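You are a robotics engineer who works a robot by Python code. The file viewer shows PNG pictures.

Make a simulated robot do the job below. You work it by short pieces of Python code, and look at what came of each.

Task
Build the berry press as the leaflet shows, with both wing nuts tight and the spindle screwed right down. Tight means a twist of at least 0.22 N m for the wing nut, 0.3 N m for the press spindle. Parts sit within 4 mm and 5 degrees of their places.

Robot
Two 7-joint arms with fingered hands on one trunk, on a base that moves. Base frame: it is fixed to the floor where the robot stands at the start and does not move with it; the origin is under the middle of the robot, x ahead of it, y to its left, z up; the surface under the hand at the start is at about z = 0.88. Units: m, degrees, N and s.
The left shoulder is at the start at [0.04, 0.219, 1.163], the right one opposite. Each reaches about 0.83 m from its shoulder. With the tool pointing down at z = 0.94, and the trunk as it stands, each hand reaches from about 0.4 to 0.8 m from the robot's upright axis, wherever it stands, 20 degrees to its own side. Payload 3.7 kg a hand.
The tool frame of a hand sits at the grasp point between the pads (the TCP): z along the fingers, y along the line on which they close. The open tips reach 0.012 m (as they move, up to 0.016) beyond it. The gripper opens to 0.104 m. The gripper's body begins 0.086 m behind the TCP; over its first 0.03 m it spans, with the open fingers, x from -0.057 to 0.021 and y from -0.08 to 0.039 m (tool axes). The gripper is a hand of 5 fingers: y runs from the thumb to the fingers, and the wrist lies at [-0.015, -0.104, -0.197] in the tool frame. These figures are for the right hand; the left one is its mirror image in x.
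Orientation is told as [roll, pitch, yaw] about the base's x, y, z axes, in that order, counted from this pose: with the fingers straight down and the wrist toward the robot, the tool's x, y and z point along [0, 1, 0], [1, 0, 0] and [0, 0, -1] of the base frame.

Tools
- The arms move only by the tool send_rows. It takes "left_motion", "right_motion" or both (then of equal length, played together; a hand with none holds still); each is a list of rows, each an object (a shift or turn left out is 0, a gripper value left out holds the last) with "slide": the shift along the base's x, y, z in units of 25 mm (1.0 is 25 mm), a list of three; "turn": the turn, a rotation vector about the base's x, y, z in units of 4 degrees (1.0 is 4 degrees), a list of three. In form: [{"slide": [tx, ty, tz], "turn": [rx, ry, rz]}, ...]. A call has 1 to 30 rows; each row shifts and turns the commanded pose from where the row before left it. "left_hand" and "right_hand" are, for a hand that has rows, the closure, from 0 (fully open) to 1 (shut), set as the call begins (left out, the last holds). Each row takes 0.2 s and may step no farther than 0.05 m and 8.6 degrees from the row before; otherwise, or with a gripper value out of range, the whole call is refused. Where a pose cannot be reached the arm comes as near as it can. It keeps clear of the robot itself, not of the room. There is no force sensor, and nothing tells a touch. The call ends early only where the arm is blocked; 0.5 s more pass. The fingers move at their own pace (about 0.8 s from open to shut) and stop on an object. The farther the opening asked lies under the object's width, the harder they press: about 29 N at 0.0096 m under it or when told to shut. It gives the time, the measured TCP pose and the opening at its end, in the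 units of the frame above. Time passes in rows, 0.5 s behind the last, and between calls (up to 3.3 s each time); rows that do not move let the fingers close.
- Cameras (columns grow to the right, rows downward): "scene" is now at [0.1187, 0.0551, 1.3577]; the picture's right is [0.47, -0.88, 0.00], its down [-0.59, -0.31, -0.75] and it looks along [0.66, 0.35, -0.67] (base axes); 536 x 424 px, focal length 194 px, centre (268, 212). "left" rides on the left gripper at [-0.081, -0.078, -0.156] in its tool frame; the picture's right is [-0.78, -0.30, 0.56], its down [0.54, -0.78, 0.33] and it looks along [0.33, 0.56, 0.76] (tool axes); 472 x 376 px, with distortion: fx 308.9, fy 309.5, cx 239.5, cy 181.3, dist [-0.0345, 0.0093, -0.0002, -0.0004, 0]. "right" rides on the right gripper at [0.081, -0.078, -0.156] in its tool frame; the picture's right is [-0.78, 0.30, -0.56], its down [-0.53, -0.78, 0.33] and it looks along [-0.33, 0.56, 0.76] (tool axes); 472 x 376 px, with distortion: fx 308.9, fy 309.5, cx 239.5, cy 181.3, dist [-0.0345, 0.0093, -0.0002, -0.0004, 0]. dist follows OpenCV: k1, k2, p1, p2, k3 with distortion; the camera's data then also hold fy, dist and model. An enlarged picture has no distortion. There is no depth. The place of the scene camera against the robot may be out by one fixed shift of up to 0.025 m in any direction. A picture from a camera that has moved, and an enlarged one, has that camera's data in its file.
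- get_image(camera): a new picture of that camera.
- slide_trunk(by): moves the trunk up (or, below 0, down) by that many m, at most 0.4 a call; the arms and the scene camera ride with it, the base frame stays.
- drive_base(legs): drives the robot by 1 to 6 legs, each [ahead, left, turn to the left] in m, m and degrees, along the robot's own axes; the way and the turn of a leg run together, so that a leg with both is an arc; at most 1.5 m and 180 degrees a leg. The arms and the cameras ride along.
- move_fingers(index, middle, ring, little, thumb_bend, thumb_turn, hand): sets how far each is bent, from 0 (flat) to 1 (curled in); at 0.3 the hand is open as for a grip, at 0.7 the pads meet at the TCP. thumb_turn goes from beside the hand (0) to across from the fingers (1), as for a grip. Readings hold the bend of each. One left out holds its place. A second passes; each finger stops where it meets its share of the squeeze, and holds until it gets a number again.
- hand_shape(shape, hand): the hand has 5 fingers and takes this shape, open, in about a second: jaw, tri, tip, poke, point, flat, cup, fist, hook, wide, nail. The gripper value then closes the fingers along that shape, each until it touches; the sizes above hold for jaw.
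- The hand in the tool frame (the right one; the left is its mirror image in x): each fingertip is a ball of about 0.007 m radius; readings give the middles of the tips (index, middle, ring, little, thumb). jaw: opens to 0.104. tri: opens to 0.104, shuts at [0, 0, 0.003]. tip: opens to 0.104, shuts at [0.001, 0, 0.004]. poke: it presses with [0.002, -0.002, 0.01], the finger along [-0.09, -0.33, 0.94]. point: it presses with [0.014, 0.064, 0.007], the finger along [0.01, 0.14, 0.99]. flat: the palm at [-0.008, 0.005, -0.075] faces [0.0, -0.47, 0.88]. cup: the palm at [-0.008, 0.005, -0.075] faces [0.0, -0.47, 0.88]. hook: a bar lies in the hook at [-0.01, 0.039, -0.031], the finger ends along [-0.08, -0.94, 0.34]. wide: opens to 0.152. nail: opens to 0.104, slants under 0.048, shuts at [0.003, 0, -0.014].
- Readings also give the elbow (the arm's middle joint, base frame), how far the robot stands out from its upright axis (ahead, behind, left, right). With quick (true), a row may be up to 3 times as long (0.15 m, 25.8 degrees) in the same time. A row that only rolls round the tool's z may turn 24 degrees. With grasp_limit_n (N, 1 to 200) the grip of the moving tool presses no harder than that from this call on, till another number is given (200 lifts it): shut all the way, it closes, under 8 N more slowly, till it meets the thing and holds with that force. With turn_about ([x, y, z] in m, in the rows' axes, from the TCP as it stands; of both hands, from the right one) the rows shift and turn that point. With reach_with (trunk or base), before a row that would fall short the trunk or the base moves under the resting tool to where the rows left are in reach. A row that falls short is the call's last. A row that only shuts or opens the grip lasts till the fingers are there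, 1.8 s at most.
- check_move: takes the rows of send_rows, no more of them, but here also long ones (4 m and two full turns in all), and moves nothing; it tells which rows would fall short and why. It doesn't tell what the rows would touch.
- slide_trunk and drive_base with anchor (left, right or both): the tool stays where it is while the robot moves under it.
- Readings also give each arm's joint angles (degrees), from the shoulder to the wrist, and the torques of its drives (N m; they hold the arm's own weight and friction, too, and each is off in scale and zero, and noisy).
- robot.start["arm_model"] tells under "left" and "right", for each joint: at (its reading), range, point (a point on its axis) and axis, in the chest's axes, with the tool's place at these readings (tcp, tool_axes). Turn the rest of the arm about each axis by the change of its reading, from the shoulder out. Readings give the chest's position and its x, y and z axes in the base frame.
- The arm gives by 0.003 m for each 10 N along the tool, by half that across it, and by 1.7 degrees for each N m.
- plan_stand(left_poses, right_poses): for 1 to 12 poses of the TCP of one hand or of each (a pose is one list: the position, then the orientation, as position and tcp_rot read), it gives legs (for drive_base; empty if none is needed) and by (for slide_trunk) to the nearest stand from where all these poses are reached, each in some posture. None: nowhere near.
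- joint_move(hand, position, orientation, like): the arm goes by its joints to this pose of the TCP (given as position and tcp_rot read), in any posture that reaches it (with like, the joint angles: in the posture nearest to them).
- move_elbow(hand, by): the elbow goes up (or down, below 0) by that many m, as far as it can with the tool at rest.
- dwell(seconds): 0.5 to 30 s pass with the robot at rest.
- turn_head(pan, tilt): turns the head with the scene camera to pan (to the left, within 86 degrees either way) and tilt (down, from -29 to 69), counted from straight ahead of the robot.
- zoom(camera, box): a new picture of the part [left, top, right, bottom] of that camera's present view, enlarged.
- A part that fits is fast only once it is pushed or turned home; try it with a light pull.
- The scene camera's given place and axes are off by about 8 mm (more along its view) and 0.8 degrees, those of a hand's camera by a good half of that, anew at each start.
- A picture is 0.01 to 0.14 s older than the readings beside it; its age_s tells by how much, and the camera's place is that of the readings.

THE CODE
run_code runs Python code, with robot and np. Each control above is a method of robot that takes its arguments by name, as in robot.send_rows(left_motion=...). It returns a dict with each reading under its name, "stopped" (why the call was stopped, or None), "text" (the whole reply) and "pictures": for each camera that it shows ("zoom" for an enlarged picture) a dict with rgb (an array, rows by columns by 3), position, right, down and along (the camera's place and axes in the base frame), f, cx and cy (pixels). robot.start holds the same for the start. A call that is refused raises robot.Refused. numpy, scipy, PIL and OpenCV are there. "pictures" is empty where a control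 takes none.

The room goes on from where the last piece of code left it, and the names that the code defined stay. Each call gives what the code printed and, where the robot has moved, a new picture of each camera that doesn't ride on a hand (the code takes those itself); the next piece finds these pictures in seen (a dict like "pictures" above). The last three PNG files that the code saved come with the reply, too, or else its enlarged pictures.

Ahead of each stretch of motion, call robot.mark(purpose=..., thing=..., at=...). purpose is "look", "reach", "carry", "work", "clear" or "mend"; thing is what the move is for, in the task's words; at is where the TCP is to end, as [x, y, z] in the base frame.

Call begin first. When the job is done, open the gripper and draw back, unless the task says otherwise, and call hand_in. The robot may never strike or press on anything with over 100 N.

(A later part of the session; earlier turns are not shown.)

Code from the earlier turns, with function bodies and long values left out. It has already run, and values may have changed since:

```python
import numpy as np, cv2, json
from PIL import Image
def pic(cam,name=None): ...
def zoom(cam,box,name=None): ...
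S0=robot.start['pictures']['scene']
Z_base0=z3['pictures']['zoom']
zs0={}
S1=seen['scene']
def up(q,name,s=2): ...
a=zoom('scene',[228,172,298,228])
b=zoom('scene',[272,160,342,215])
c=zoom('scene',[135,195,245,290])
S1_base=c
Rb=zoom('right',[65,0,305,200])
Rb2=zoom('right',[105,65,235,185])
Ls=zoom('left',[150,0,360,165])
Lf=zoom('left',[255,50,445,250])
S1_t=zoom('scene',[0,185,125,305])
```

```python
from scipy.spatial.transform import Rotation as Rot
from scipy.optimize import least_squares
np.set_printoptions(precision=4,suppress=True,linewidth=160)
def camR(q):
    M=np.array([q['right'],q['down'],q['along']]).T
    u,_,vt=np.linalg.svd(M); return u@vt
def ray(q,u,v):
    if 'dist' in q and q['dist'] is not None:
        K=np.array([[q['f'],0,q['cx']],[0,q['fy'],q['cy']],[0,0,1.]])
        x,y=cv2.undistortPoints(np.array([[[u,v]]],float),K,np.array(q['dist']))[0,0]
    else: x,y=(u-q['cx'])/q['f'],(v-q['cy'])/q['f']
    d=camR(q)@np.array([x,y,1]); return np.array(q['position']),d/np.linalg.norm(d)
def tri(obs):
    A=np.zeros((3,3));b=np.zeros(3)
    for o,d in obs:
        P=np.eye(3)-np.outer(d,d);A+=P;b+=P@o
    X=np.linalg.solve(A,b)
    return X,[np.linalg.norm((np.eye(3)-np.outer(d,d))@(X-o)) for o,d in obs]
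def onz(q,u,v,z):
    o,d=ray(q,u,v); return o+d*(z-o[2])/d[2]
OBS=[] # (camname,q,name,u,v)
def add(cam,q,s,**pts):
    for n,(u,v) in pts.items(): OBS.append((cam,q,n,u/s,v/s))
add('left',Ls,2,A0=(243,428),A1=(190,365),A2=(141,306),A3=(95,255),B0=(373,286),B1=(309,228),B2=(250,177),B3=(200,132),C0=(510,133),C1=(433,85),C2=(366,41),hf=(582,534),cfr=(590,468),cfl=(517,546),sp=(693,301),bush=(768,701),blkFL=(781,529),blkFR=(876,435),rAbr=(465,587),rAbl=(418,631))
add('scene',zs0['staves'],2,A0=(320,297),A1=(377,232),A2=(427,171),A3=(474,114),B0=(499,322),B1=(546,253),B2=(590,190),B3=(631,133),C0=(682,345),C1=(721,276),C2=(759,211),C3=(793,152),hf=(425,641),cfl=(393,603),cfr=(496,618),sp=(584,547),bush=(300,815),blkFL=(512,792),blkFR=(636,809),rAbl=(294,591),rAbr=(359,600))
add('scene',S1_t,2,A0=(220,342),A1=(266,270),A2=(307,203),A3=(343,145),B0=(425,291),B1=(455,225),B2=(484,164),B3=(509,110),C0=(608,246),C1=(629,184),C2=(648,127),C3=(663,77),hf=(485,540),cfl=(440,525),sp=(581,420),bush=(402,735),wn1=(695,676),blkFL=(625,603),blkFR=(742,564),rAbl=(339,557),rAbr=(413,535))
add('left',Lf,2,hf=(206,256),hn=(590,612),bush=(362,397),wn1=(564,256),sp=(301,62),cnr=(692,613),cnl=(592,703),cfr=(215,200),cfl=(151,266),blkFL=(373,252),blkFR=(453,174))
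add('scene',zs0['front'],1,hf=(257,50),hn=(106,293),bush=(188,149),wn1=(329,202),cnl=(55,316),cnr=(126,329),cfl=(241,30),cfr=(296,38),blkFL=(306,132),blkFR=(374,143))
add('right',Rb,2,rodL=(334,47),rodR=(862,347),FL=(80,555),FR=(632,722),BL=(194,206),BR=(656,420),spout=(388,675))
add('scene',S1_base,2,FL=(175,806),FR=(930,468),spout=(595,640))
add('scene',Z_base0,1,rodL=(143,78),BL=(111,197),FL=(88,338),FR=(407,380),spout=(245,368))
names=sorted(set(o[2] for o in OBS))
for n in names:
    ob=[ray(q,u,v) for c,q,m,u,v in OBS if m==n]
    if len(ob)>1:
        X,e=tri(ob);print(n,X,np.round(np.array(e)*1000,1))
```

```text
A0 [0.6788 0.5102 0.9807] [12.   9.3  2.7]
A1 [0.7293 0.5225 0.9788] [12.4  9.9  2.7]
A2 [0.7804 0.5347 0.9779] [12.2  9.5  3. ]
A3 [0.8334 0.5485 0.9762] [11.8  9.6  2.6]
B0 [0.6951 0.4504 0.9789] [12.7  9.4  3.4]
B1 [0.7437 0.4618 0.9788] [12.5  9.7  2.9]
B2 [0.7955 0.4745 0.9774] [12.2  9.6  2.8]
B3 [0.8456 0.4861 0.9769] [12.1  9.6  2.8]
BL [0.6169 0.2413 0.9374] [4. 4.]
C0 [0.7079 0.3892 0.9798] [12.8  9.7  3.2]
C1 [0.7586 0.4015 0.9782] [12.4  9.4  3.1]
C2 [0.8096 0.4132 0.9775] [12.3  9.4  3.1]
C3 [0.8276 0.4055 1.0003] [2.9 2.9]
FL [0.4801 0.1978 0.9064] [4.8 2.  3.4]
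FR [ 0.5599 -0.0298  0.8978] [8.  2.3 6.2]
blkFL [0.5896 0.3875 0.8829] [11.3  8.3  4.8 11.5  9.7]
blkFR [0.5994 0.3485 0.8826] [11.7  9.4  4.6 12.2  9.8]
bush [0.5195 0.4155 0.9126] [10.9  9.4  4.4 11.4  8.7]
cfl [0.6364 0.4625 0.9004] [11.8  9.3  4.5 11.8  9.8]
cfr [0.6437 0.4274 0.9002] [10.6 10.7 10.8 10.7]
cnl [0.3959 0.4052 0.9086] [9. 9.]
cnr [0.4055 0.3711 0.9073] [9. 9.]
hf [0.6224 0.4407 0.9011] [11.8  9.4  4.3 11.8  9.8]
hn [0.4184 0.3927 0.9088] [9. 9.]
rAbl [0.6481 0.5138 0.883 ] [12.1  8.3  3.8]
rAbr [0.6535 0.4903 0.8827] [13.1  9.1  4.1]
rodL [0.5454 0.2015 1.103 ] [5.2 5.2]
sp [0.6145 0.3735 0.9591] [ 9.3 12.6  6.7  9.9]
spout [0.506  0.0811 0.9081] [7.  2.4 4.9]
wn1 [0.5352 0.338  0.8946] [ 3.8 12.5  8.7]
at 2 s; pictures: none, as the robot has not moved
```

```python
CAL={'left':np.zeros(6),'right':np.zeros(6),'scene':np.zeros(9)}
def pose(cam,q,cal=None):
    c=(cal or CAL)[cam]; R=camR(q); p=np.array(q['position'])+R@c[:3]
    if cam=='scene': p=p+c[6:9]
    return p,R@Rot.from_rotvec(c[3:6]).as_matrix()
def proj(cam,q,X,cal=None):
    p,R=pose(cam,q,cal); Y=(np.atleast_2d(X)-p)@R
    x,y=Y[:,0]/Y[:,2],Y[:,1]/Y[:,2]
    if q.get('dist') is not None:
        k1,k2,p1,p2,k3=q['dist'];r2=x*x+y*y;f=1+k1*r2+k2*r2*r2
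        x,y=x*f+2*p1*x*y+p2*(r2+2*x*x),y*f+p1*(r2+2*y*y)+2*p2*x*y
        return np.c_[q['f']*x+q['cx'],q['fy']*y+q['cy']]
    return np.c_[q['f']*x+q['cx'],q['f']*y+q['cy']]
def cray(cam,q,u,v):
    o,d=ray(q,u,v); p,R=pose(cam,q); return p,R@camR(q).T@d
def conz(cam,q,u,v,z):
    o,d=cray(cam,q,u,v); return o+d*(z-o[2])/d[2]
def BA(OBS,extra=None,verbose=True,sig=0.0012):
    global CAL
    names=sorted(set(o[2] for o in OBS)); names=[n for n in names if sum(o[2]==n for o in OBS)>1]
    X0=np.array([tri([cray(c,q,u,v) for c,q,m,u,v in OBS if m==n])[0] for n in names])
    idx={n:i for i,n in enumerate(names)}
    groups={}
    for c,q,m,u,v in OBS:
        if m in idx: groups.setdefault(id(q),[c,q,[],[]]); groups[id(q)][2].append(idx[m]); groups[id(q)][3].append((u,v))
    def unpack(x): return {'left':x[:6],'right':x[6:12],'scene':x[12:21]},x[21:].reshape(-1,3)
    pri=np.r_[[.003]*3,[.005]*3,[.003]*3,[.005]*3,[.005,.005,.007],[.008]*3,[.015]*3]
    def res(x):
        cal,X=unpack(x); r=[x[:21]/pri]
        for c,q,ii,uv in groups.values():
            r.append(((proj(c,q,X[ii],cal)-np.array(uv))/q['f']/sig).ravel())
        if extra: r.append(extra({n:X[i] for n,i in idx.items()}))
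        return np.concatenate(r)
    s=least_squares(res,np.r_[CAL['left'],CAL['right'],CAL['scene'],X0.ravel()],loss='soft_l1',x_scale=0.01)
    CAL,X=unpack(s.x); P={n:X[i] for n,i in idx.items()}
    cov=np.linalg.pinv(s.jac.T@s.jac); sd=np.sqrt(np.diag(cov))
    if verbose:
        for k in CAL: print(k,CAL[k])
        print('sd',sd[:21])
        for n in names: print(n,P[n],sd[21+3*idx[n]:24+3*idx[n]])
        for c,q,ii,uv in groups.values(): print(c,round(q['f']),np.round(np.linalg.norm(proj(c,q,X[ii])-np.array(uv),axis=1),1))
    return P
def extra(P):
    r=[]
    for grp in ([f'{a}{i}' for a in 'ABC' for i in range(4)],['hf','hn','cfl','cfr','cnl','cnr'],['blkFL','blkFR','rAbl','rAbr'],['FL','FR','BL']):
        z=np.array([P[g][2] for g in grp]); r+=list((z-z.mean())/0.0005)
    r.append((np.linalg.norm(P['FL']-P['FR'])*0))
    return np.array(r)
P=BA(OBS,extra)
```

```text
left [-0.0005 -0.0039  0.0007  0.0018  0.0005 -0.0009]
right [-0.0012  0.0016 -0.0014 -0.0001 -0.0054 -0.0008]
scene [-0.0003 -0.0002  0.0042 -0.0024 -0.0048  0.0057 -0.0075  0.0029 -0.0124]
sd [0.0027 0.004  0.0028 0.0039 0.0038 0.0037 0.0031 0.0031 0.0027 0.0043 0.0048 0.0039 0.0016 0.0044 0.0044 0.0024 0.0033 0.0028 0.007  0.0062 0.0067]
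A0 [0.6689 0.5083 0.9773] [0.0076 0.0059 0.0068]
A1 [0.7158 0.5187 0.9771] [0.0084 0.0061 0.0068]
A2 [0.7645 0.5297 0.9771] [0.0094 0.0064 0.0068]
A3 [0.8136 0.5415 0.9769] [0.0103 0.0067 0.0068]
B0 [0.6831 0.4482 0.9767] [0.0077 0.0049 0.0068]
B1 [0.73   0.459  0.9769] [0.0086 0.0051 0.0068]
B2 [0.7788 0.4704 0.9768] [0.0096 0.0054 0.0068]
B3 [0.8264 0.4812 0.9769] [0.0105 0.0057 0.0068]
BL [0.6575 0.2613 0.8823] [0.0091 0.0039 0.0101]
C0 [0.6962 0.3885 0.9769] [0.0079 0.0041 0.0068]
C1 [0.7441 0.3997 0.9767] [0.0089 0.0043 0.0068]
C2 [0.7927 0.4107 0.9767] [0.0098 0.0045 0.0068]
C3 [0.8394 0.4212 0.9769] [0.0108 0.0049 0.0068]
FL [0.4838 0.2069 0.8822] [0.0055 0.0034 0.0101]
FR [ 0.5578 -0.0258  0.8822] [0.0068 0.0064 0.0101]
blkFL [0.5844 0.3885 0.8781] [0.006  0.004  0.0086]
blkFR [0.5935 0.3496 0.8782] [0.0062 0.0035 0.0086]
bush [0.517  0.4174 0.9045] [0.0049 0.0043 0.0082]
cfl [0.63   0.4627 0.8964] [0.0068 0.0051 0.0083]
cfr [0.6383 0.4276 0.8964] [0.007  0.0046 0.0083]
cnl [0.3953 0.4079 0.8964] [0.0035 0.004  0.0083]
cnr [0.4046 0.3727 0.8965] [0.0036 0.0036 0.0083]
hf [0.6167 0.4413 0.8964] [0.0066 0.0047 0.0083]
hn [0.4182 0.395  0.8966] [0.0037 0.0039 0.0083]
rAbl [0.6418 0.5143 0.8783] [0.0071 0.0061 0.0087]
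rAbr [0.6465 0.4906 0.8782] [0.0072 0.0057 0.0087]
rodL [0.5841 0.2176 1.0631] [0.0095 0.0036 0.0078]
sp [0.6088 0.3733 0.9568] [0.0064 0.0038 0.0071]
spout [0.5066 0.0862 0.8887] [0.0059 0.0044 0.0101]
wn1 [0.53   0.3394 0.8886] [0.0051 0.0034 0.0084]
left 684 [0.9 0.3 0.4 0.2 0.6 0.1 0.1 0.1 0.1 0.3 0.3 0.  0.8 0.2 0.6 0.6 0.4 0.5 0.8 0.2]
scene 1174 [0.8 1.5 0.5 0.5 0.3 0.9 0.5 0.3 0.9 0.2 0.4 0.3 0.5 0.7 0.4 1.  1.4 2.6 0.7 1.4 0.5]
scene 685 [0.8 0.5 0.5 0.4 0.4 0.2 0.5 0.3 0.2 0.7 0.7 0.1 0.1 0.6 0.2 0.3 0.3 0.2 0.2 0.5 0.9]
left 572 [0.1 0.1 0.3 0.1 0.7 0.1 0.3 0.5 0.3 0.1 0.3]
scene 1299 [0.2 1.  0.7 1.  1.7 0.3 2.2 0.5 0.5 0.1]
right 572 [0.  0.1 0.3 0.2 0.3]
scene 865 [0.6 0.7 0.8]
scene 747 [0.  0.6 1.3 0.3 0.6]
at 2 s; pictures: none, as the robot has not moved
```

```python
zt=0.876
for n,q,uv in [('edgeL',S0,(124,234)),('e1',S0,(200,254)),('e2',S0,(300,277)),('e3',S0,(400,298)),('e4',S0,(530,326)),('wall',S0,(300,167)),('wall2',S0,(420,183)),('R end',S1,(381,222))]:
    print(n,conz('scene',q,*uv,zt))
a=zoom('scene',[200,300,400,424]); up(a,'a.png'); Sb=a
b=zoom('right',[0,200,220,376]); up(b,'b.png'); Rbase=b
Image.fromarray(S0['rgb']).resize((1072,848),Image.LANCZOS).save('c.png')
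```

```text
edgeL [0.2626 0.6679 0.876 ]
e1 [0.3182 0.3965 0.876 ]
e2 [0.3857 0.113  0.876 ]
e3 [ 0.4464 -0.1191  0.876 ]
e4 [ 0.5098 -0.3679  0.876 ]
wall [0.9332 0.3243 0.876 ]
wall2 [ 1.0402 -0.1822  0.876 ]
R end [ 0.5433 -0.5668  0.876 ]
at 2 s; pictures: a.png, b.png, c.png
```

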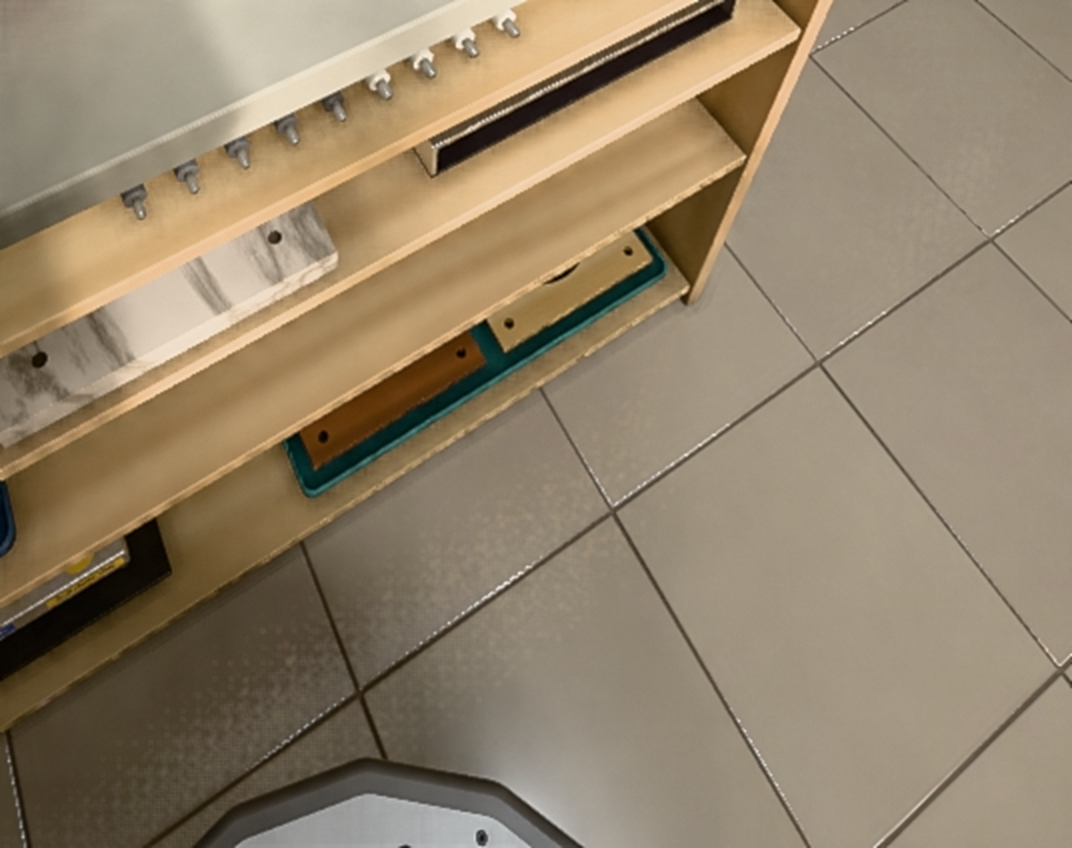

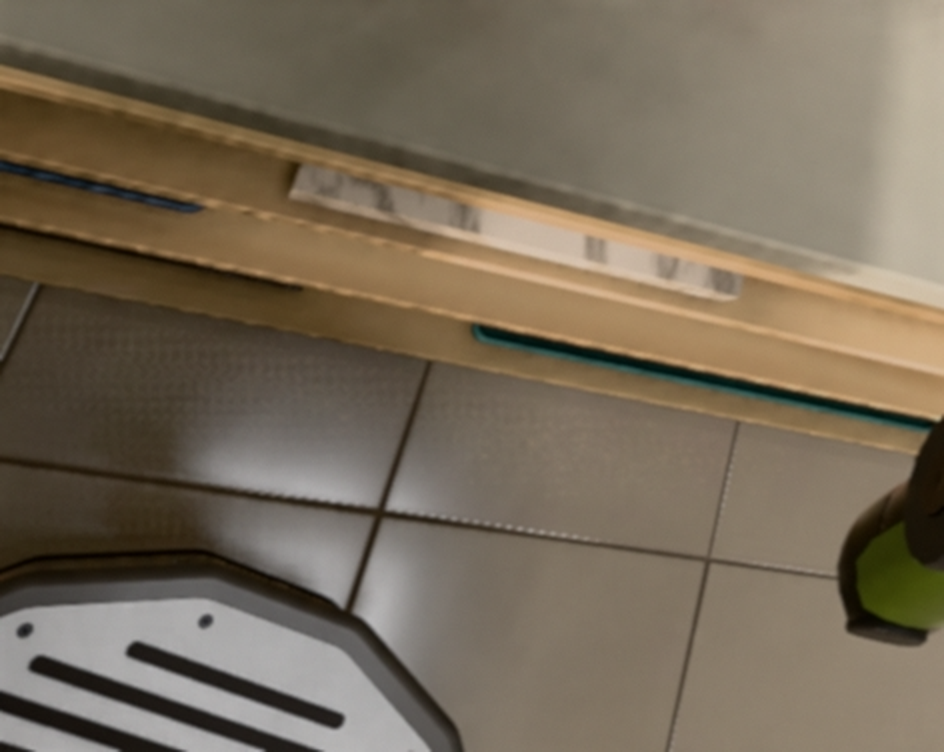

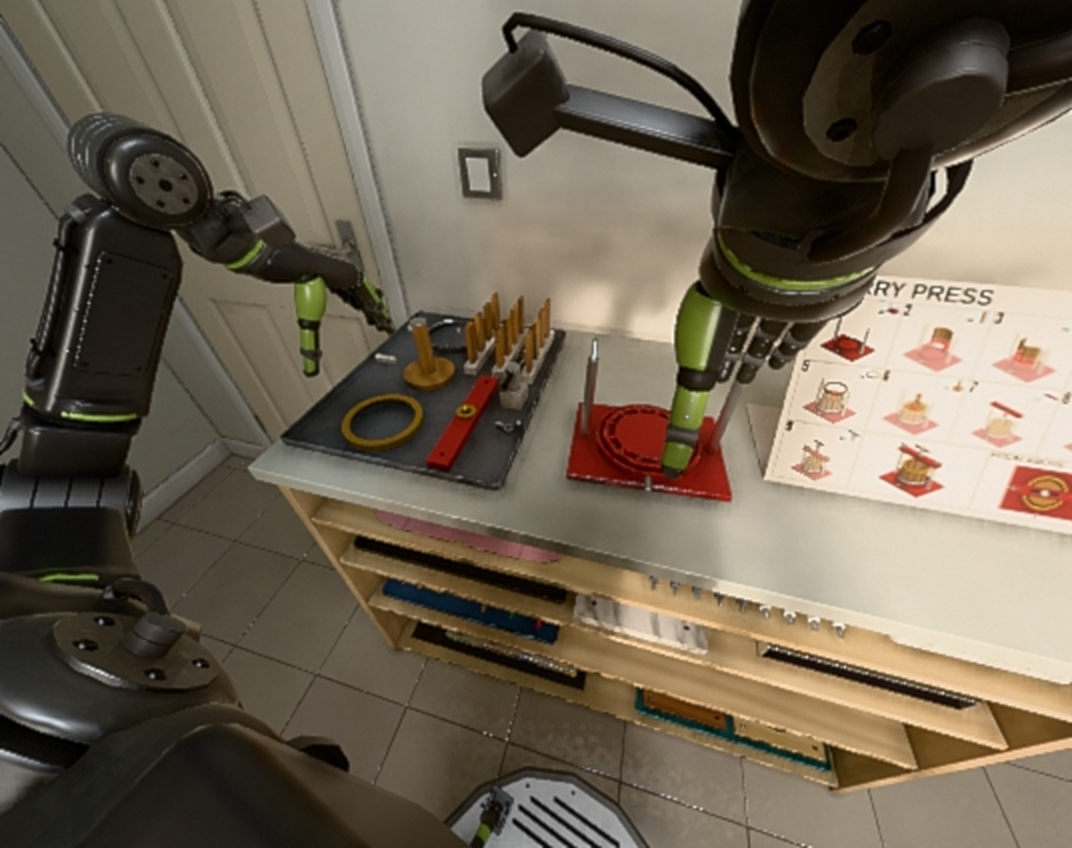

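```python
for a,b in [((367,793),(203,598)),((480,808),(337,645)),((365,758),(207,551)),((500,780),(350,608)),((612,509),(707,560)),((359,692),(381,513))]:
    print(tri([cray('scene',Sb,a[0]/2,a[1]/2),cray('right',Rbase,b[0]/2,b[1]/2)]))
for uv in [(5,733),(303,542),(541,387),(690,303)]: print(conz('scene',Sb,uv[0]/2,uv[1]/2,0.0), conz('scene',Sb,uv[0]/2,uv[1]/2,0.05))
AM=robot.start['arm_model']
def fk(h,qd,full=False):
    m=AM[h]; R=np.eye(3); t=np.zeros(3); pts=[];axs=[]
    for i in range(7):
        a=np.array(m['axis'][i]);a=a/np.linalg.norm(a);p=np.array(m['point'][i])
        pts.append(R@p+t);axs.append(R@a)
        Ri=Rot.from_rotvec(a*np.radians(qd[i]-m['at'][i])).as_matrix()
        t=t+R@(p-Ri@p);R=R@Ri
    P=R@np.array(m['tcp'])+t; T=R@np.array(m['tool_axes']).T
    return (P,T,np.array(pts),np.array(axs)) if full else (P,T)
print(fk('left',robot.start['left_joint angles']))
print(fk('left',[0,0,0,0,0,0,0],True))
print(robot.plan_stand(left_poses=[[0.84,0.42,0.965,0,0,100],[0.81,0.54,0.965,0,0,100]]))
```

```text
(array([ 0.245 , -0.0158, -0.0518]), [np.float64(0.04560759498681081), np.float64(0.04560759498681084)])
(array([ 0.2322, -0.1596, -0.3257]), [np.float64(0.026967784344962546), np.float64(0.026967784344962536)])
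(array([ 0.2749, -0.0123, -0.1101]), [np.float64(0.05388984108068362), np.float64(0.05388984108068364)])
(array([ 0.2646, -0.2075, -0.5849]), [np.float64(0.03730660382472474), np.float64(0.03730660382472484)])
(array([ 0.3959, -0.3635, -0.0181]), [np.float64(0.004264563176913885), np.float64(0.004264563176913817)])
(array([ 0.3285, -0.0647, -0.0214]), [np.float64(0.002416052736374977), np.float64(0.0024160527363750297)])
[0.386  0.2614 0.    ] [0.3765 0.2508 0.05  ]
[ 0.4537 -0.0386  0.    ] [ 0.4416 -0.0381  0.05  ]
[ 0.5223 -0.3337  0.    ] [ 0.5077 -0.3223  0.05  ]
[ 0.5594 -0.5441  0.    ] [ 0.5434 -0.5248  0.05  ]
(array([ 0.3791,  0.4653, -0.0687]), array([[ 0.0008,  1.    ,  0.0001],
       [ 1.    , -0.0008,  0.0036],
       [ 0.0036,  0.0001, -1.    ]]))
(array([ 0.0043,  0.2034, -0.8293]), array([[ 0.0001,  0.7993, -0.601 ],
       [ 1.    ,  0.0013,  0.002 ],
       [ 0.0023, -0.601 , -0.7993]]), array([[ 0.0388,  0.1479,  0.001 ],
       [ 0.0388,  0.2165,  0.0011],
       [ 0.0389,  0.2167, -0.094 ],
       [ 0.0592,  0.2172, -0.316 ],
       [ 0.0392,  0.2174, -0.4097],
       [ 0.0395,  0.2179, -0.6088],
       [ 0.0395,  0.218 , -0.6638]]), array([[ 0.    , -1.    , -0.0023],
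       [ 1.    ,  0.    ,  0.001 ],
       [-0.0011, -0.0023,  1.    ],
       [ 0.0001, -1.    , -0.0023],
       [-0.001 , -0.0023,  1.    ],
       [ 0.    , -1.    , -0.0024],
       [-0.001 , -0.0024,  1.    ]]))
{'stopped': None, 'text': 'legs: [[0.075, 0.3, 0.0], [0.0, 0.0, -60.0]]\nby: 0.0', 'legs': [[0.075, 0.3, 0.0], [0.0, 0.0, -60.0]], 'by': 0.0, 'pictures': {}}
at 2 s; pictures: scene
```

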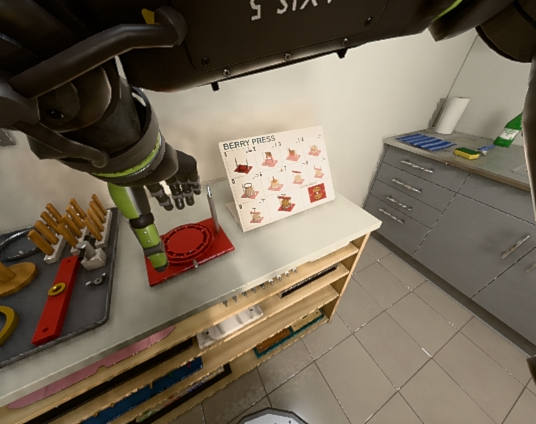

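```python
for a,b in [((367,793),(337,645)),((365,758),(350,608)),((237,832),(203,598)),((218,808),(207,551)),((500,780),(457,738))]:
    print(tri([cray('scene',Sb,a[0]/2,a[1]/2),cray('right',Rbase,b[0]/2,b[1]/2)]))
try:
    r=robot.check_move(left_motion=[{'slide':[8,0,0],'turn':[0,0,0]}]); print(r['text'])
except Exception as e: print(e)
```

```text
(array([ 0.238 , -0.0485,  0.2002]), [np.float64(0.0034639213184554413), np.float64(0.0034639213184554317)])
(array([ 0.2609, -0.0523,  0.1572]), [np.float64(0.004743325010604729), np.float64(0.0047433250106047545)])
(array([0.2389, 0.0492, 0.2439]), [np.float64(0.003942409495751402), np.float64(0.003942409495751462)])
(array([0.2608, 0.0616, 0.2073]), [np.float64(0.0012709922832056136), np.float64(0.0012709922832057224)])
(array([ 0.2142, -0.1449,  0.2412]), [np.float64(0.004209653811176652), np.float64(0.004209653811176608)])
every row is in reach
left fingertips at the last pose, as now bent (base frame): [[0.638, 0.463, 1.089], [0.639, 0.48, 1.088], [0.64, 0.497, 1.092], [0.637, 0.512, 1.111], [0.521, 0.469, 1.09]]
at 2 s; pictures: scene
```

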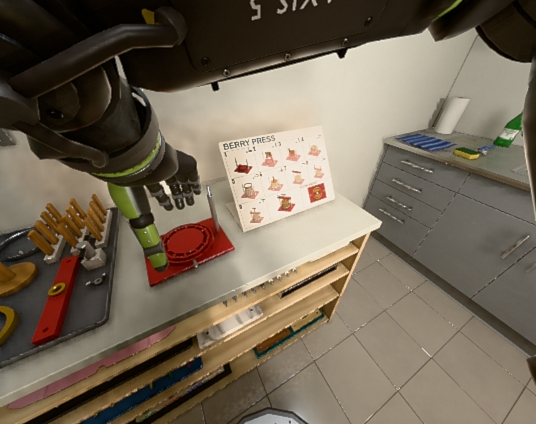

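```python
zt=0.878
def circfit(P):
    P=np.array(P)[:,:2];A=np.c_[2*P,np.ones(len(P))];s=np.linalg.lstsq(A,(P**2).sum(1),rcond=None)[0]
    r=np.sqrt(s[2]+s[0]**2+s[1]**2);return s[:2],r,np.linalg.norm(P-s[:2],axis=1)-r
# inner polygon vertices in Rb2
inner=[(398,167),(492,166),(584,207),(657,287),(692,378),(681,462),(620,521),(526,536),(422,497),(339,416),(299,308),(323,215)]
outer=[(360,108),(487,108),(607,164),(702,264),(747,382),(735,487),(657,573),(535,596),(397,549),(280,436),(226,295),(259,176)]
for z in (0.895,0.905):
    for L in (inner,outer):
        Q=np.array([conz('right',Rb2,u/2,v/2,z) for u,v in L]);c,r,e=circfit(Q);print(z,c,r,np.round(e*1000,1),np.round(np.degrees(np.arctan2(*(Q[:,:2]-c).T[::-1])),1))
q=zs0['ring']
Q=[conz('scene',q,u,v,zt+0.014) for u,v in [(90,240),(300,106),(421,180),(230,314),(150,153),(130,298),(350,278)]];print('brass',circfit(Q))
q=zs0['back']
Q=[conz('scene',q,u,v,zt+0.014) for u,v in [(303,130),(360,93),(440,83),(490,90),(330,191),(400,201),(460,192)]];print('hoop',circfit(Q))
Q=[conz('scene',q,u,v,zt+0.014) for u,v in [(199,310),(225,270),(350,241),(415,290),(380,340),(300,360),(230,348)]];print('disc',circfit(Q))
for uv in [(432,130),(378,189),(80,240),(168,255),(220,115)]: print(conz('scene',q,*uv,zt+0.005))
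print([ (z,conz('scene',q,261,90,z)) for z in (0.99,1.0,1.01,1.02)])
print(conz('left',Ls,508/2,320/2,0.8886))
```

```text
0.895 [0.6136 0.1163] 0.05684682458050046 [-0.3  0.1  0.6 -0.5 -0.2  0.2 -0.1  0.3  0.  -0.2 -0.   0.2] [  60.2   30.9    2.2  -28.7  -58.9  -88.4 -118.9 -148.7 -178.1  152.9  121.5   90.5]
0.895 [0.6148 0.1166] 0.07501629852830159 [-0.5  0.1  0.4  0.2 -0.1 -0.4 -0.2  0.3  0.3 -0.3  0.4 -0.3] [  61.2   31.1    2.2  -28.1  -58.3  -86.6 -118.7 -148.3 -177.2  152.7  122.4   92.6]
0.905 [0.6057 0.1171] 0.055512196103177334 [-0.3  0.1  0.6 -0.5 -0.2  0.2 -0.1  0.3  0.  -0.2 -0.   0.2] [  60.2   30.9    2.2  -28.7  -58.9  -88.4 -118.9 -148.7 -178.1  152.9  121.5   90.5]
0.905 [0.6069 0.1174] 0.07325509394004304 [-0.4  0.1  0.4  0.2 -0.1 -0.4 -0.2  0.3  0.3 -0.3  0.4 -0.3] [  61.2   31.1    2.2  -28.1  -58.3  -86.6 -118.7 -148.3 -177.2  152.7  122.4   92.6]
brass (array([0.4441, 0.5478]), np.float64(0.068574755119147), array([ 0.0002,  0.0001, -0.0005, -0.0003,  0.0001, -0.0003,  0.0008]))
hoop (array([0.7526, 0.6219]), np.float64(0.06695595648031809), array([-0.0011,  0.0011, -0.0004, -0.    ,  0.0004,  0.0001, -0.0002]))
disc (array([0.6013, 0.5719]), np.float64(0.05220853707081471), array([ 0.0001,  0.001 , -0.0003, -0.0013,  0.002 , -0.0002, -0.0014]))
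[0.7778 0.6308 0.883 ]
[0.7107 0.6173 0.883 ]
[0.5971 0.7233 0.883 ]
[0.6076 0.6722 0.883 ]
[0.7352 0.7516 0.883 ]
[(0.99, array([0.6176, 0.5902, 0.99  ])), (1.0, array([0.6033, 0.5752, 1.    ])), (1.01, array([0.589 , 0.5601, 1.01  ])), (1.02, array([0.5747, 0.5451, 1.02  ]))]
[0.7337 0.4274 0.8886]
at 2 s; pictures: none, as the robot has not moved
```

```python
R0m=np.array([[0,1,0],[1,0,0],[0,0,-1.]]).T
def Rz(d): return Rot.from_euler('z',d,degrees=True).as_matrix()
def Ry(d): return Rot.from_euler('y',d,degrees=True).as_matrix()
def Rx(d): return Rot.from_euler('x',d,degrees=True).as_matrix()
def rpy2R(a): return Rot.from_euler('xyz',a,degrees=True).as_matrix()@R0m
def R2rpy(R): return Rot.from_matrix(R@R0m.T).as_euler('xyz',degrees=True)
def toolR(psi,tau=0,pitch=0):
    # psi: direction of tool y; tau>0: wrist moves to tool +x (left hand: little finger low); pitch>0: fingers point toward +y
    return Rz(psi)@R0m@Ry(-tau)@Rx(-pitch)
print(toolR(0,20)@np.array([0.015,-0.104,-0.197]), toolR(0,0,20)@np.array([0,0,1]))
def rv(a,th):
    K=np.array([[0,-a[2],a[1]],[a[2],0,-a[0]],[-a[1],a[0],0]]);return np.eye(3)+np.sin(th)*K+(1-np.cos(th))*K@K
ZM={}
for h in ('left','right'):
    P0,T0,pts,axs=fk(h,[0]*7,True); ZM[h]=dict(P=P0,T=T0,pts=pts,axs=axs,lim=np.array(AM[h]['range']))
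    print(h,np.round(axs,2).tolist(),np.round(pts,3).tolist())
def ikall(h,p,R,n=72):
    """all postures (deg) for chest-frame pose; ideal SRS geometry"""
    Z=ZM[h];S=Z['pts'][1];E=Z['pts'][3];W=Z['pts'][5];ax=np.round(Z['axs'])
    Rt=R@Z['T'].T; w=p+Rt@(W-Z['P'])-S; d=np.linalg.norm(w)
    a=E-S;b=W-E;a[1]=0;b[1]=0
    qs=np.radians(np.linspace(8,144,300)); ds=np.array([np.linalg.norm(a+rv(ax[3],t)@b) for t in qs]) if 'ds' not in Z else Z['ds']; Z['ds']=ds
    if d>ds[0] or d<ds[-1]: return np.zeros((0,7)),np.zeros((0,3))
    q4=np.interp(-d,-ds,qs); R4=rv(ax[3],q4); w0=a+R4@b
    Ra=Rot.align_vectors([w],[w0])[0].as_matrix()
    Rs=Rot.from_rotvec(np.outer(np.linspace(0,2*np.pi,n,endpoint=False),w/d)).as_matrix()@Ra
    e=Rot.from_matrix(Rs).as_euler('YXZ')*np.array([ax[0][1],ax[1][0],ax[2][2]])
    Rw=np.transpose(Rs@R4,(0,2,1))@Rt
    f=Rot.from_matrix(Rw).as_euler('ZYZ')
    el=S+Rs@a
    out=[];els=[]
    e2=np.c_[e[:,0]+np.pi,np.pi-e[:,1],e[:,2]+np.pi]
    f2=np.c_[f[:,0]+np.pi,-f[:,1],f[:,2]+np.pi]
    for ee in (e,e2):
        for ff in (f,f2):
            q=np.degrees(np.c_[ee,np.full(n,q4),ff*np.array([ax[4][2],ax[5][1],ax[6][2]])]); q=(q+180)%360-180
            out.append(q);els.append(el)
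    q=np.vstack(out);el=np.vstack(els)
    ok=((q>Z['lim'][:,0])&(q<Z['lim'][:,1])).all(1)
    return q[ok],el[ok]
def margin(h,q): L=ZM[h]['lim']; return np.minimum(q-L[:,0],L[:,1]-q).min(-1)
import warnings; warnings.filterwarnings('ignore')
for h in ('left','right'):
    q0=robot.start[h+'_joint angles'];p,R=fk(h,q0);q,el=ikall(h,p,R,360);i=np.argmin(np.abs(q-q0).sum(1));print(q0,np.round(q[i],1),len(q))
```

```text
[-0.104   0.0815  0.18  ] [ 0.342   0.     -0.9397]
left [[0.0, -1.0, -0.0], [1.0, 0.0, 0.0], [-0.0, -0.0, 1.0], [0.0, -1.0, -0.0], [-0.0, -0.0, 1.0], [0.0, -1.0, -0.0], [-0.0, -0.0, 1.0]] [[0.039, 0.148, 0.001], [0.039, 0.216, 0.001], [0.039, 0.217, -0.094], [0.059, 0.217, -0.316], [0.039, 0.217, -0.41], [0.039, 0.218, -0.609], [0.039, 0.218, -0.664]]
right [[0.0, -1.0, -0.0], [-1.0, 0.0, -0.0], [0.0, 0.0, -1.0], [-0.0, -1.0, -0.0], [0.0, 0.0, -1.0], [0.0, -1.0, -0.0], [0.0, 0.0, -1.0]] [[0.039, -0.153, 0.0], [0.039, -0.222, 0.0], [0.039, -0.222, -0.095], [0.059, -0.221, -0.317], [0.039, -0.221, -0.411], [0.039, -0.22, -0.61], [0.039, -0.22, -0.665]]
[18.9, 67.6, 28.0, 111.8, 72.8, -105.3, 10.5] [  19.4   67.3   27.9  111.8   72.6 -105.7   10.3] 433
[139.8, 7.9, -95.7, 107.3, -79.0, 82.6, -81.9] [140.2   8.  -95.9 107.3 -78.7  82.4 -82. ] 162
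at 2 s; pictures: none, as the robot has not moved
```

```python
U=np.array([np.cos(np.radians(13)),np.sin(np.radians(13)),0]);V=np.array([-U[1],U[0],0]);Zu=np.array([0,0,1.])
def tochest(st,p,R):
    x,y,hd,z=st; Rc=Rz(hd); return Rc.T@(np.array(p)-[x,y,z]),Rc.T@R
def best(h,st,p,R):
    q,el=ikall(h,*tochest(st,p,R),n=36)
    if len(q)==0: return -1,None
    s=1 if h=='left' else -1
    ok=(s*el[:,1]>0.17)|(el[:,0]>0.2)
    q=q[ok]
    if len(q)==0: return -1,None
    m=margin(h,q);i=np.argmax(m);return m[i],q[i]
C0=np.array([0.607,0.117,0.97])
for hd in (13,-5,-25):
  for v in (0.0,0.1):
    xy=0.12*U+v*V; st=(xy[0],xy[1],hd,1.1625)
    for psi,tau in ((103,0),(103,15),(103,28),(-77,0),(-77,-15),(-77,-28)):
        pk=[best('left',st,P[n]+[0,0,dz],toolR(psi,tau))[0] for n in ('A0','A3','C0','C3') for dz in (-0.01,)]
        pl=[best('left',st,C0+0.058*Rz(ps)@[1,0,0],toolR(ps,tau))[0] for ps in range(-163,180,30)]
        print(hd,v,psi,tau,np.round(pk).astype(int),np.round(pl).astype(int))
print(list(range(-163,180,30)))
```

```text
13 0.0 103 0 [24 -1 19 -1] [16 26 32 37 39 39 35 28 19 13 11 11]
13 0.0 103 15 [29 -1 23 -1] [ 4 10 20 31 39 44 44 34 27 18 10  5]
13 0.0 103 28 [30 -1 27 -1] [-1 -1 -1 22 38 48 45 37 26 18  8 -1]
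13 0.0 -77 0 [-1 -1 -1 -1] [16 26 32 37 39 39 35 28 19 13 11 11]
13 0.0 -77 -15 [-1 -1 42 -1] [26 38 41 41 37 32 26 18 13  7  5 12]
13 0.0 -77 -28 [44 -1 59 -1] [33 46 47 42 35 26 17  9  2 -1 -1 12]
13 0.1 103 0 [20 -1 -1 -1] [-1  4 13 19 22 21 17 12  6 -1 -1 -1]
13 0.1 103 15 [25 -1 21 -1] [-1 -1 -1 10 22 27 27 22 13  3 -1 -1]
13 0.1 103 28 [29 -1 24 -1] [-1 -1 -1 -1 21 32 34 29 16  4 -1 -1]
13 0.1 -77 0 [-1 -1 -1 -1] [-1  4 13 19 22 21 17 12  6 -1 -1 -1]
13 0.1 -77 -15 [39 -1 48 -1] [12 20 23 23 19 13  6 -1 -1 -1 -1 -1]
13 0.1 -77 -28 [58 -1 56 -1] [22 29 30 25 16  7 -1 -1 -1 -1 -1 -1]
-5 0.0 103 0 [21 -1 15 -1] [26 37 47 48 42 39 36 24 19 15 14 17]
-5 0.0 103 15 [21 -1 20 -1] [17 27 39 47 50 39 32 27 21 17 14 14]
-5 0.0 103 28 [24 38 22 35] [10 15 29 40 57 41 28 23 20 18 13 11]
-5 0.0 -77 0 [-1 -1 35 -1] [26 37 47 48 42 39 36 24 19 15 14 17]
-5 0.0 -77 -15 [38 -1 49 -1] [34 45 41 37 36 39 28 20 15 12 10 18]
-5 0.0 -77 -28 [51 -1 60 -1] [39 40 31 28 32 32 22 16  8  3  8 21]
-5 0.1 103 0 [16 -1 14 -1] [24 37 43 47 48 45 36 25 17 14 10 14]
-5 0.1 103 15 [20 -1 18 -1] [10 22 34 43 50 51 43 28 23 17 12  8]
-5 0.1 103 28 [18 36 20 13] [-1 -1 21 39 52 50 39 33 23 16  9  1]
-5 0.1 -77 0 [33 -1 41 -1] [24 37 43 47 48 45 36 25 17 14 10 14]
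-5 0.1 -77 -15 [47 -1 55 -1] [34 48 50 48 44 36 28 19 12  6  8 18]
-5 0.1 -77 -28 [61 -1 55 11] [40 51 43 42 39 28 20 12  2 -1  3 21]
-25 0.0 103 0 [34 -1 23 -1] [29 40 36 30 25 21 21 16 14 12 11 18]
-25 0.0 103 15 [35 46 27 36] [22 32 42 41 32 22 16 14 16 12 12 14]
-25 0.0 103 28 [35 44 29 33] [17 23 35 44 39 25 13  7 10  8 10 10]
-25 0.0 -77 0 [29 -1 43 -1] [29 40 36 30 25 21 21 16 14 12 11 18]
-25 0.0 -77 -15 [42 -1 47 -1] [34 31 24 19 19 22 22 11 10 10 13 20]
-25 0.0 -77 -28 [36 -1 39 43] [34 23 15 11 15 24 17  9  5  7 12 19]
-25 0.1 103 0 [25 -1 14 -1] [30 40 47 41 36 33 30 22 14 14 13 21]
-25 0.1 103 15 [30 38 18 30] [22 31 40 52 41 32 26 21 14 14 12 16]
-25 0.1 103 28 [32 36 20 27] [13 23 38 46 46 32 21 18 13 11 13 11]
-25 0.1 -77 0 [41 -1 40 -1] [30 40 47 41 36 33 30 22 14 14 13 21]
-25 0.1 -77 -15 [46 -1 52 30] [37 41 34 31 32 34 24 16 12 11 14 25]
-25 0.1 -77 -28 [38 38 41 55] [43 32 25 24 30 27 19 10  5  5 13 26]
[-163, -133, -103, -73, -43, -13, 17, 47, 77, 107, 137, 167]
at 2 s; pictures: none, as the robot has not moved
```

```python
for hd in (-25,-35,-45):
  for v in (0.04,0.10):
    xy=0.125*U+v*V; st=(xy[0],xy[1],hd,1.20)
    pk=[best('left',st,P[n]+[0,0,-0.008],toolR(103,tau))[0] for tau in (0,10) for n in ('A0','A2','A3','B3','C0','C2','C3')]
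    pl=[best('left',st,C0+0.058*Rz(ps)@[1,0,0],toolR(ps,0))[0] for ps in range(-163,180,30)]
    pl2=[best('left',st,C0-0.058*Rz(ps)@[1,0,0],toolR(ps,0))[0] for ps in range(-163,180,30)]
    po=[best('left',st,C0+0.058*Rz(ph)@[1,0,0],toolR(ps,ta))[0] for ph,ps,ta in ((107,107,38),(-73,107,38),(-73,-73,38),(107,-73,38))]
    print(hd,v,np.round(pk).astype(int),np.round(pl).astype(int),np.round(pl2).astype(int),np.round(po))
a=zoom('scene',[257,146,283,168]); up(a,'a.png')
b=zoom('scene',[281,142,307,164]); up(b,'b.png')
```

```text
-25 0.04 [31 41 -1 10 19 30 -1 32 38 42 39 22 27 34] [32 44 39 33 28 25 25 19 16 15 16 22] [20 34 43 23  7  0  8 19 17 13 12 12] [10. 12. 39. 35.]
-25 0.1 [27 35 -1 -1 14 27 -1 31 32 40 34 13 24 31] [31 44 47 40 35 33 31 22 14 14 15 21] [19 34 47 26 11  8 18 20 18 12  7  8] [12. 14. 42. 38.]
-35 0.04 [39 50 32 37 28 37 37 37 46 52 46 30 34 40] [31 36 31 25 20 17 17 20 16 14 14 22] [20 33 37 18  1 -1  0 16 14 13 13 16] [ 5.  8. 43. 41.]
-35 0.1 [32 43 36 37 23 34 32 31 39 46 40 25 29 36] [31 43 37 31 27 24 25 18 11 12 15 20] [23 34 39 20  4  0 10 16 18 14 10 12] [11. 12. 45. 40.]
-45 0.04 [48 51 40 46 36 47 46 40 56 55 53 34 42 49] [31 29 24 19 14 11 10 13 18 24 24 31] [28 42 32 14 -1 -1 -1  8 10 11 11 20] [ 9.  6. 41. 39.]
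-45 0.1 [42 48 46 46 30 41 43 37 49 53 50 31 38 44] [30 35 30 24 19 17 17 21 21 19 19 21] [22 38 33 14 -1 -1  2 14 15 13 11 15] [ 7. 10. 42. 40.]
at 2 s; pictures: a.png, b.png
```

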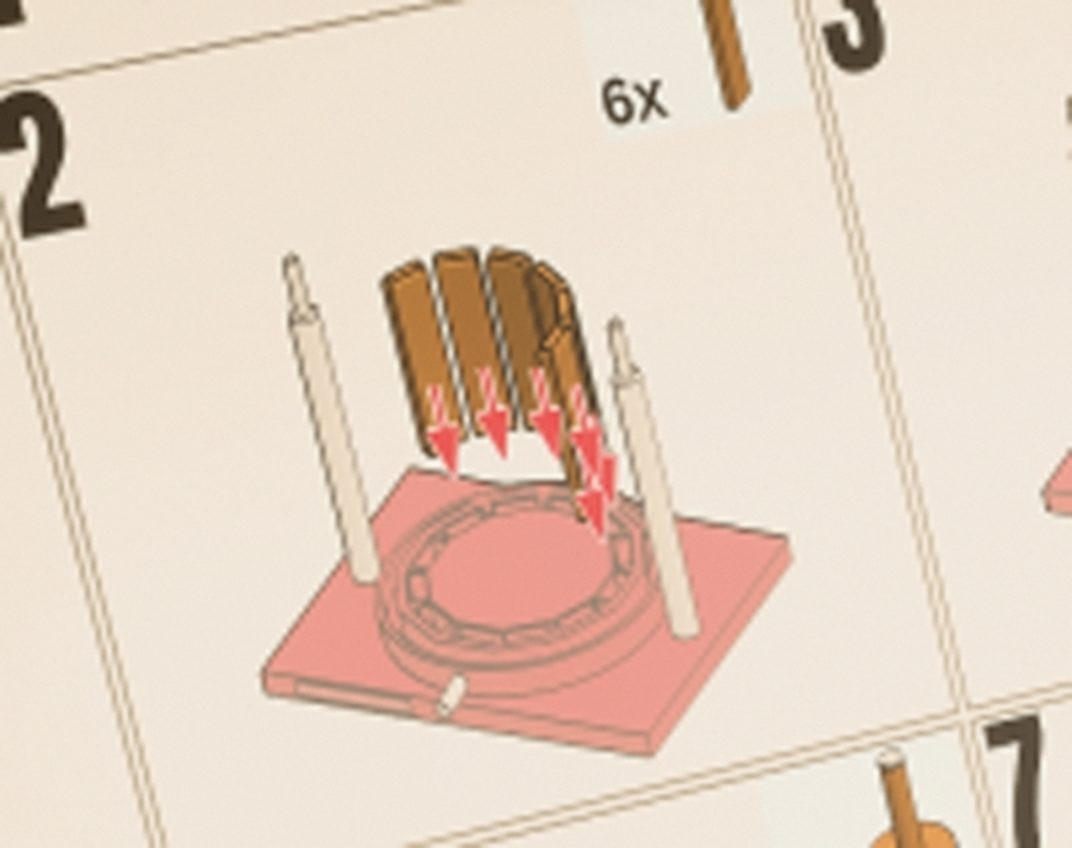

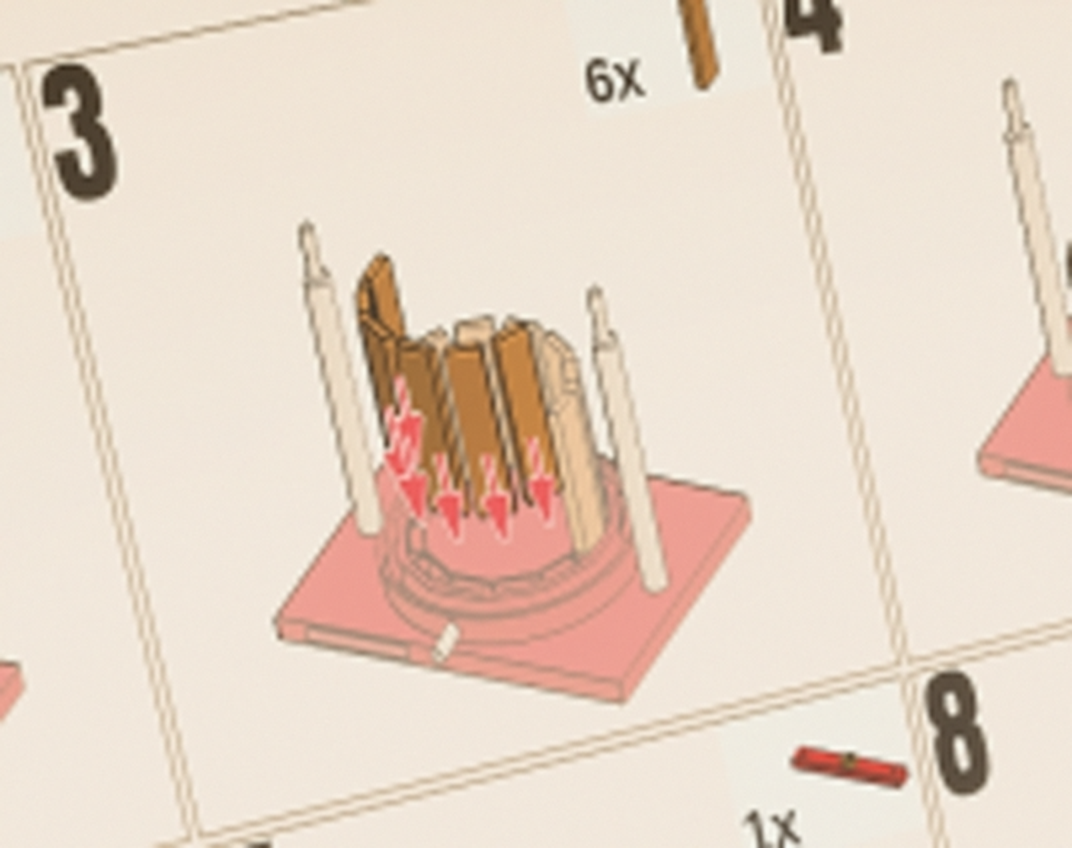

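```python
LAST={}
def upd(r,show=False):
    LAST.update({k:v for k,v in r.items() if k!='pictures'})
    if r.get('stopped'): print('STOPPED',r['stopped'])
    if show: print(r['text'])
    return r
th=np.radians(-35); M=np.array([[np.sin(th)/th,-(1-np.cos(th))/th],[(1-np.cos(th))/th,np.sin(th)/th]])
al=np.linalg.solve(M,[0.104-0.0005,0.106-0.003]); print(al)
robot.mark(purpose='reach',thing='staves',at=[0.685,0.273,1.13])
upd(robot.slide_trunk(by=0.04))
upd(robot.drive_base(legs=[[float(al[0]),float(al[1]),-35.0]]))
upd(robot.turn_head(pan=48,tilt=44),True)
```

```text
[0.0688 0.1314]
clock: 6.5
left_position: [0.6835, 0.2754, 1.1308]
left_tcp_rot: [-0.1, 0.2, -34.3]
left_opening: 0.1035
left_shape: jaw
left_bend: [0.3, 0.3, 0.3, 0.3, 0.3, 0.97]
left_fingertips: [[-0.0063, 0.0581, 0.0031], [0.0111, 0.0587, 0.0037], [0.0281, 0.06, -0.0003], [0.0424, 0.0567, -0.0186], [-0.0003, -0.0595, 0.0024]]
left_joint angles: [19.1, 67.7, 27.8, 111.7, 72.9, -105.3, 10.6]
left_joint torques: [6.54, 11.95, 4.61, 1.28, -0.08, 0.75, 0.08]
left_elbow: [0.47, 0.4765, 1.1039]
right_position: [0.4345, -0.0418, 1.2047]
right_tcp_rot: [-0.1, 0.2, -34.4]
right_opening: 0.1036
right_shape: jaw
right_bend: [0.3, 0.3, 0.3, 0.3, 0.3, 0.97]
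right_fingertips: [[0.0058, 0.058, 0.0031], [-0.0115, 0.0592, 0.0042], [-0.0275, 0.0583, 0.0009], [-0.0433, 0.0566, -0.0191], [0.0002, -0.0588, 0.0018]]
right_joint angles: [139.9, 8.0, -95.7, 107.3, -78.8, 82.6, -82.0]
right_joint torques: [9.81, 2.76, 4.6, -4.68, -0.82, 0.14, 0.06]
right_elbow: [0.1691, -0.2361, 1.4428]
trunk travel left (down, up): [-0.44, 0.032]
robot x, y, heading: [0.1029, 0.1041, -34.3]
stands out: [0.458, 0.315, 0.585, 0.298]
chest position: [0.107, 0.1046, 1.2029]
chest axes: [[0.825, -0.5651, -0.0013], [0.5651, 0.825, -0.0023], [0.0024, 0.0012, 1.0]]
head pan, tilt: [48.0, 44.0]
at 7 s; pictures: scene
```

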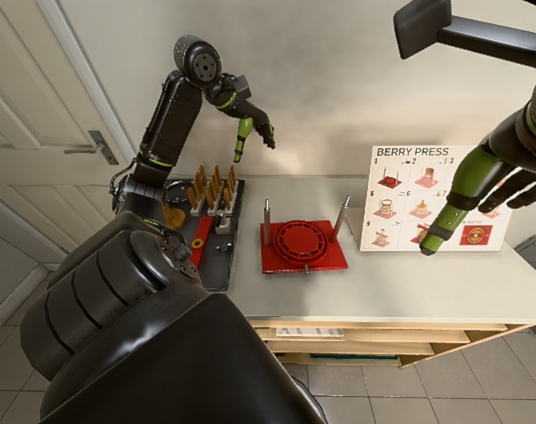

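```python
S2=seen['scene']
S2b=zoom('scene',[255,192,359,280]); up(S2b,'a.png')
S2s=zoom('scene',[170,160,259,235]); up(S2s,'b.png')
L2=pic('left'); R2=pic('right')
Image.fromarray(np.hstack([L2['rgb'],R2['rgb']])).save('c.png')
```

```text
at 7 s; pictures: a.png, b.png, c.png
```

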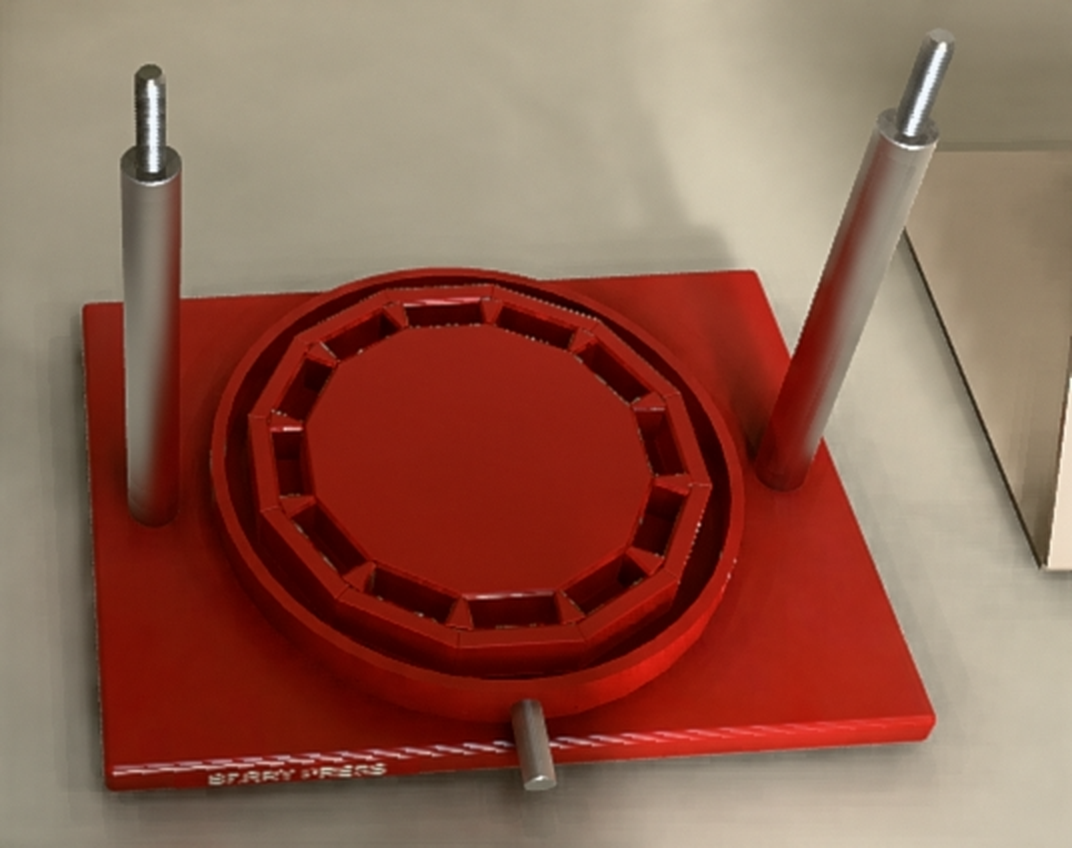

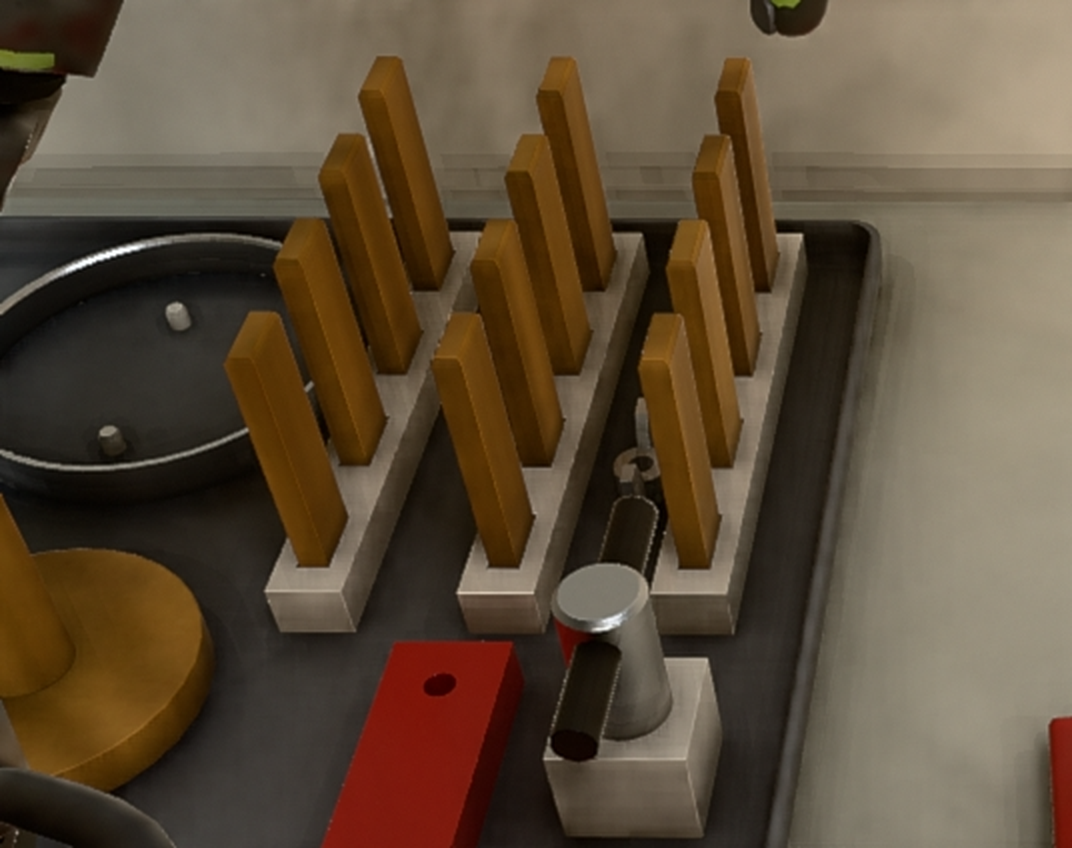

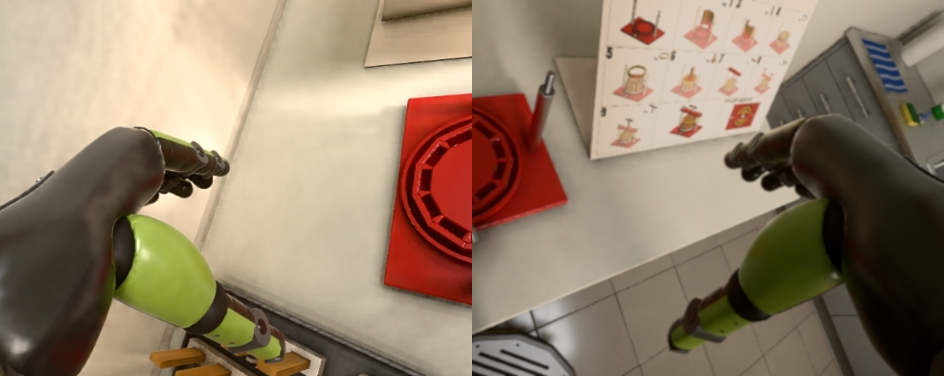

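```python
L2b=zoom('left',[300,85,472,310]); up(L2b,'a.png')
R2b=zoom('right',[0,60,150,240]); up(R2b,'b.png')
L2s=zoom('left',[140,280,340,376]); up(L2s,'c.png')
```

```text
at 7 s; pictures: a.png, b.png, c.png
```

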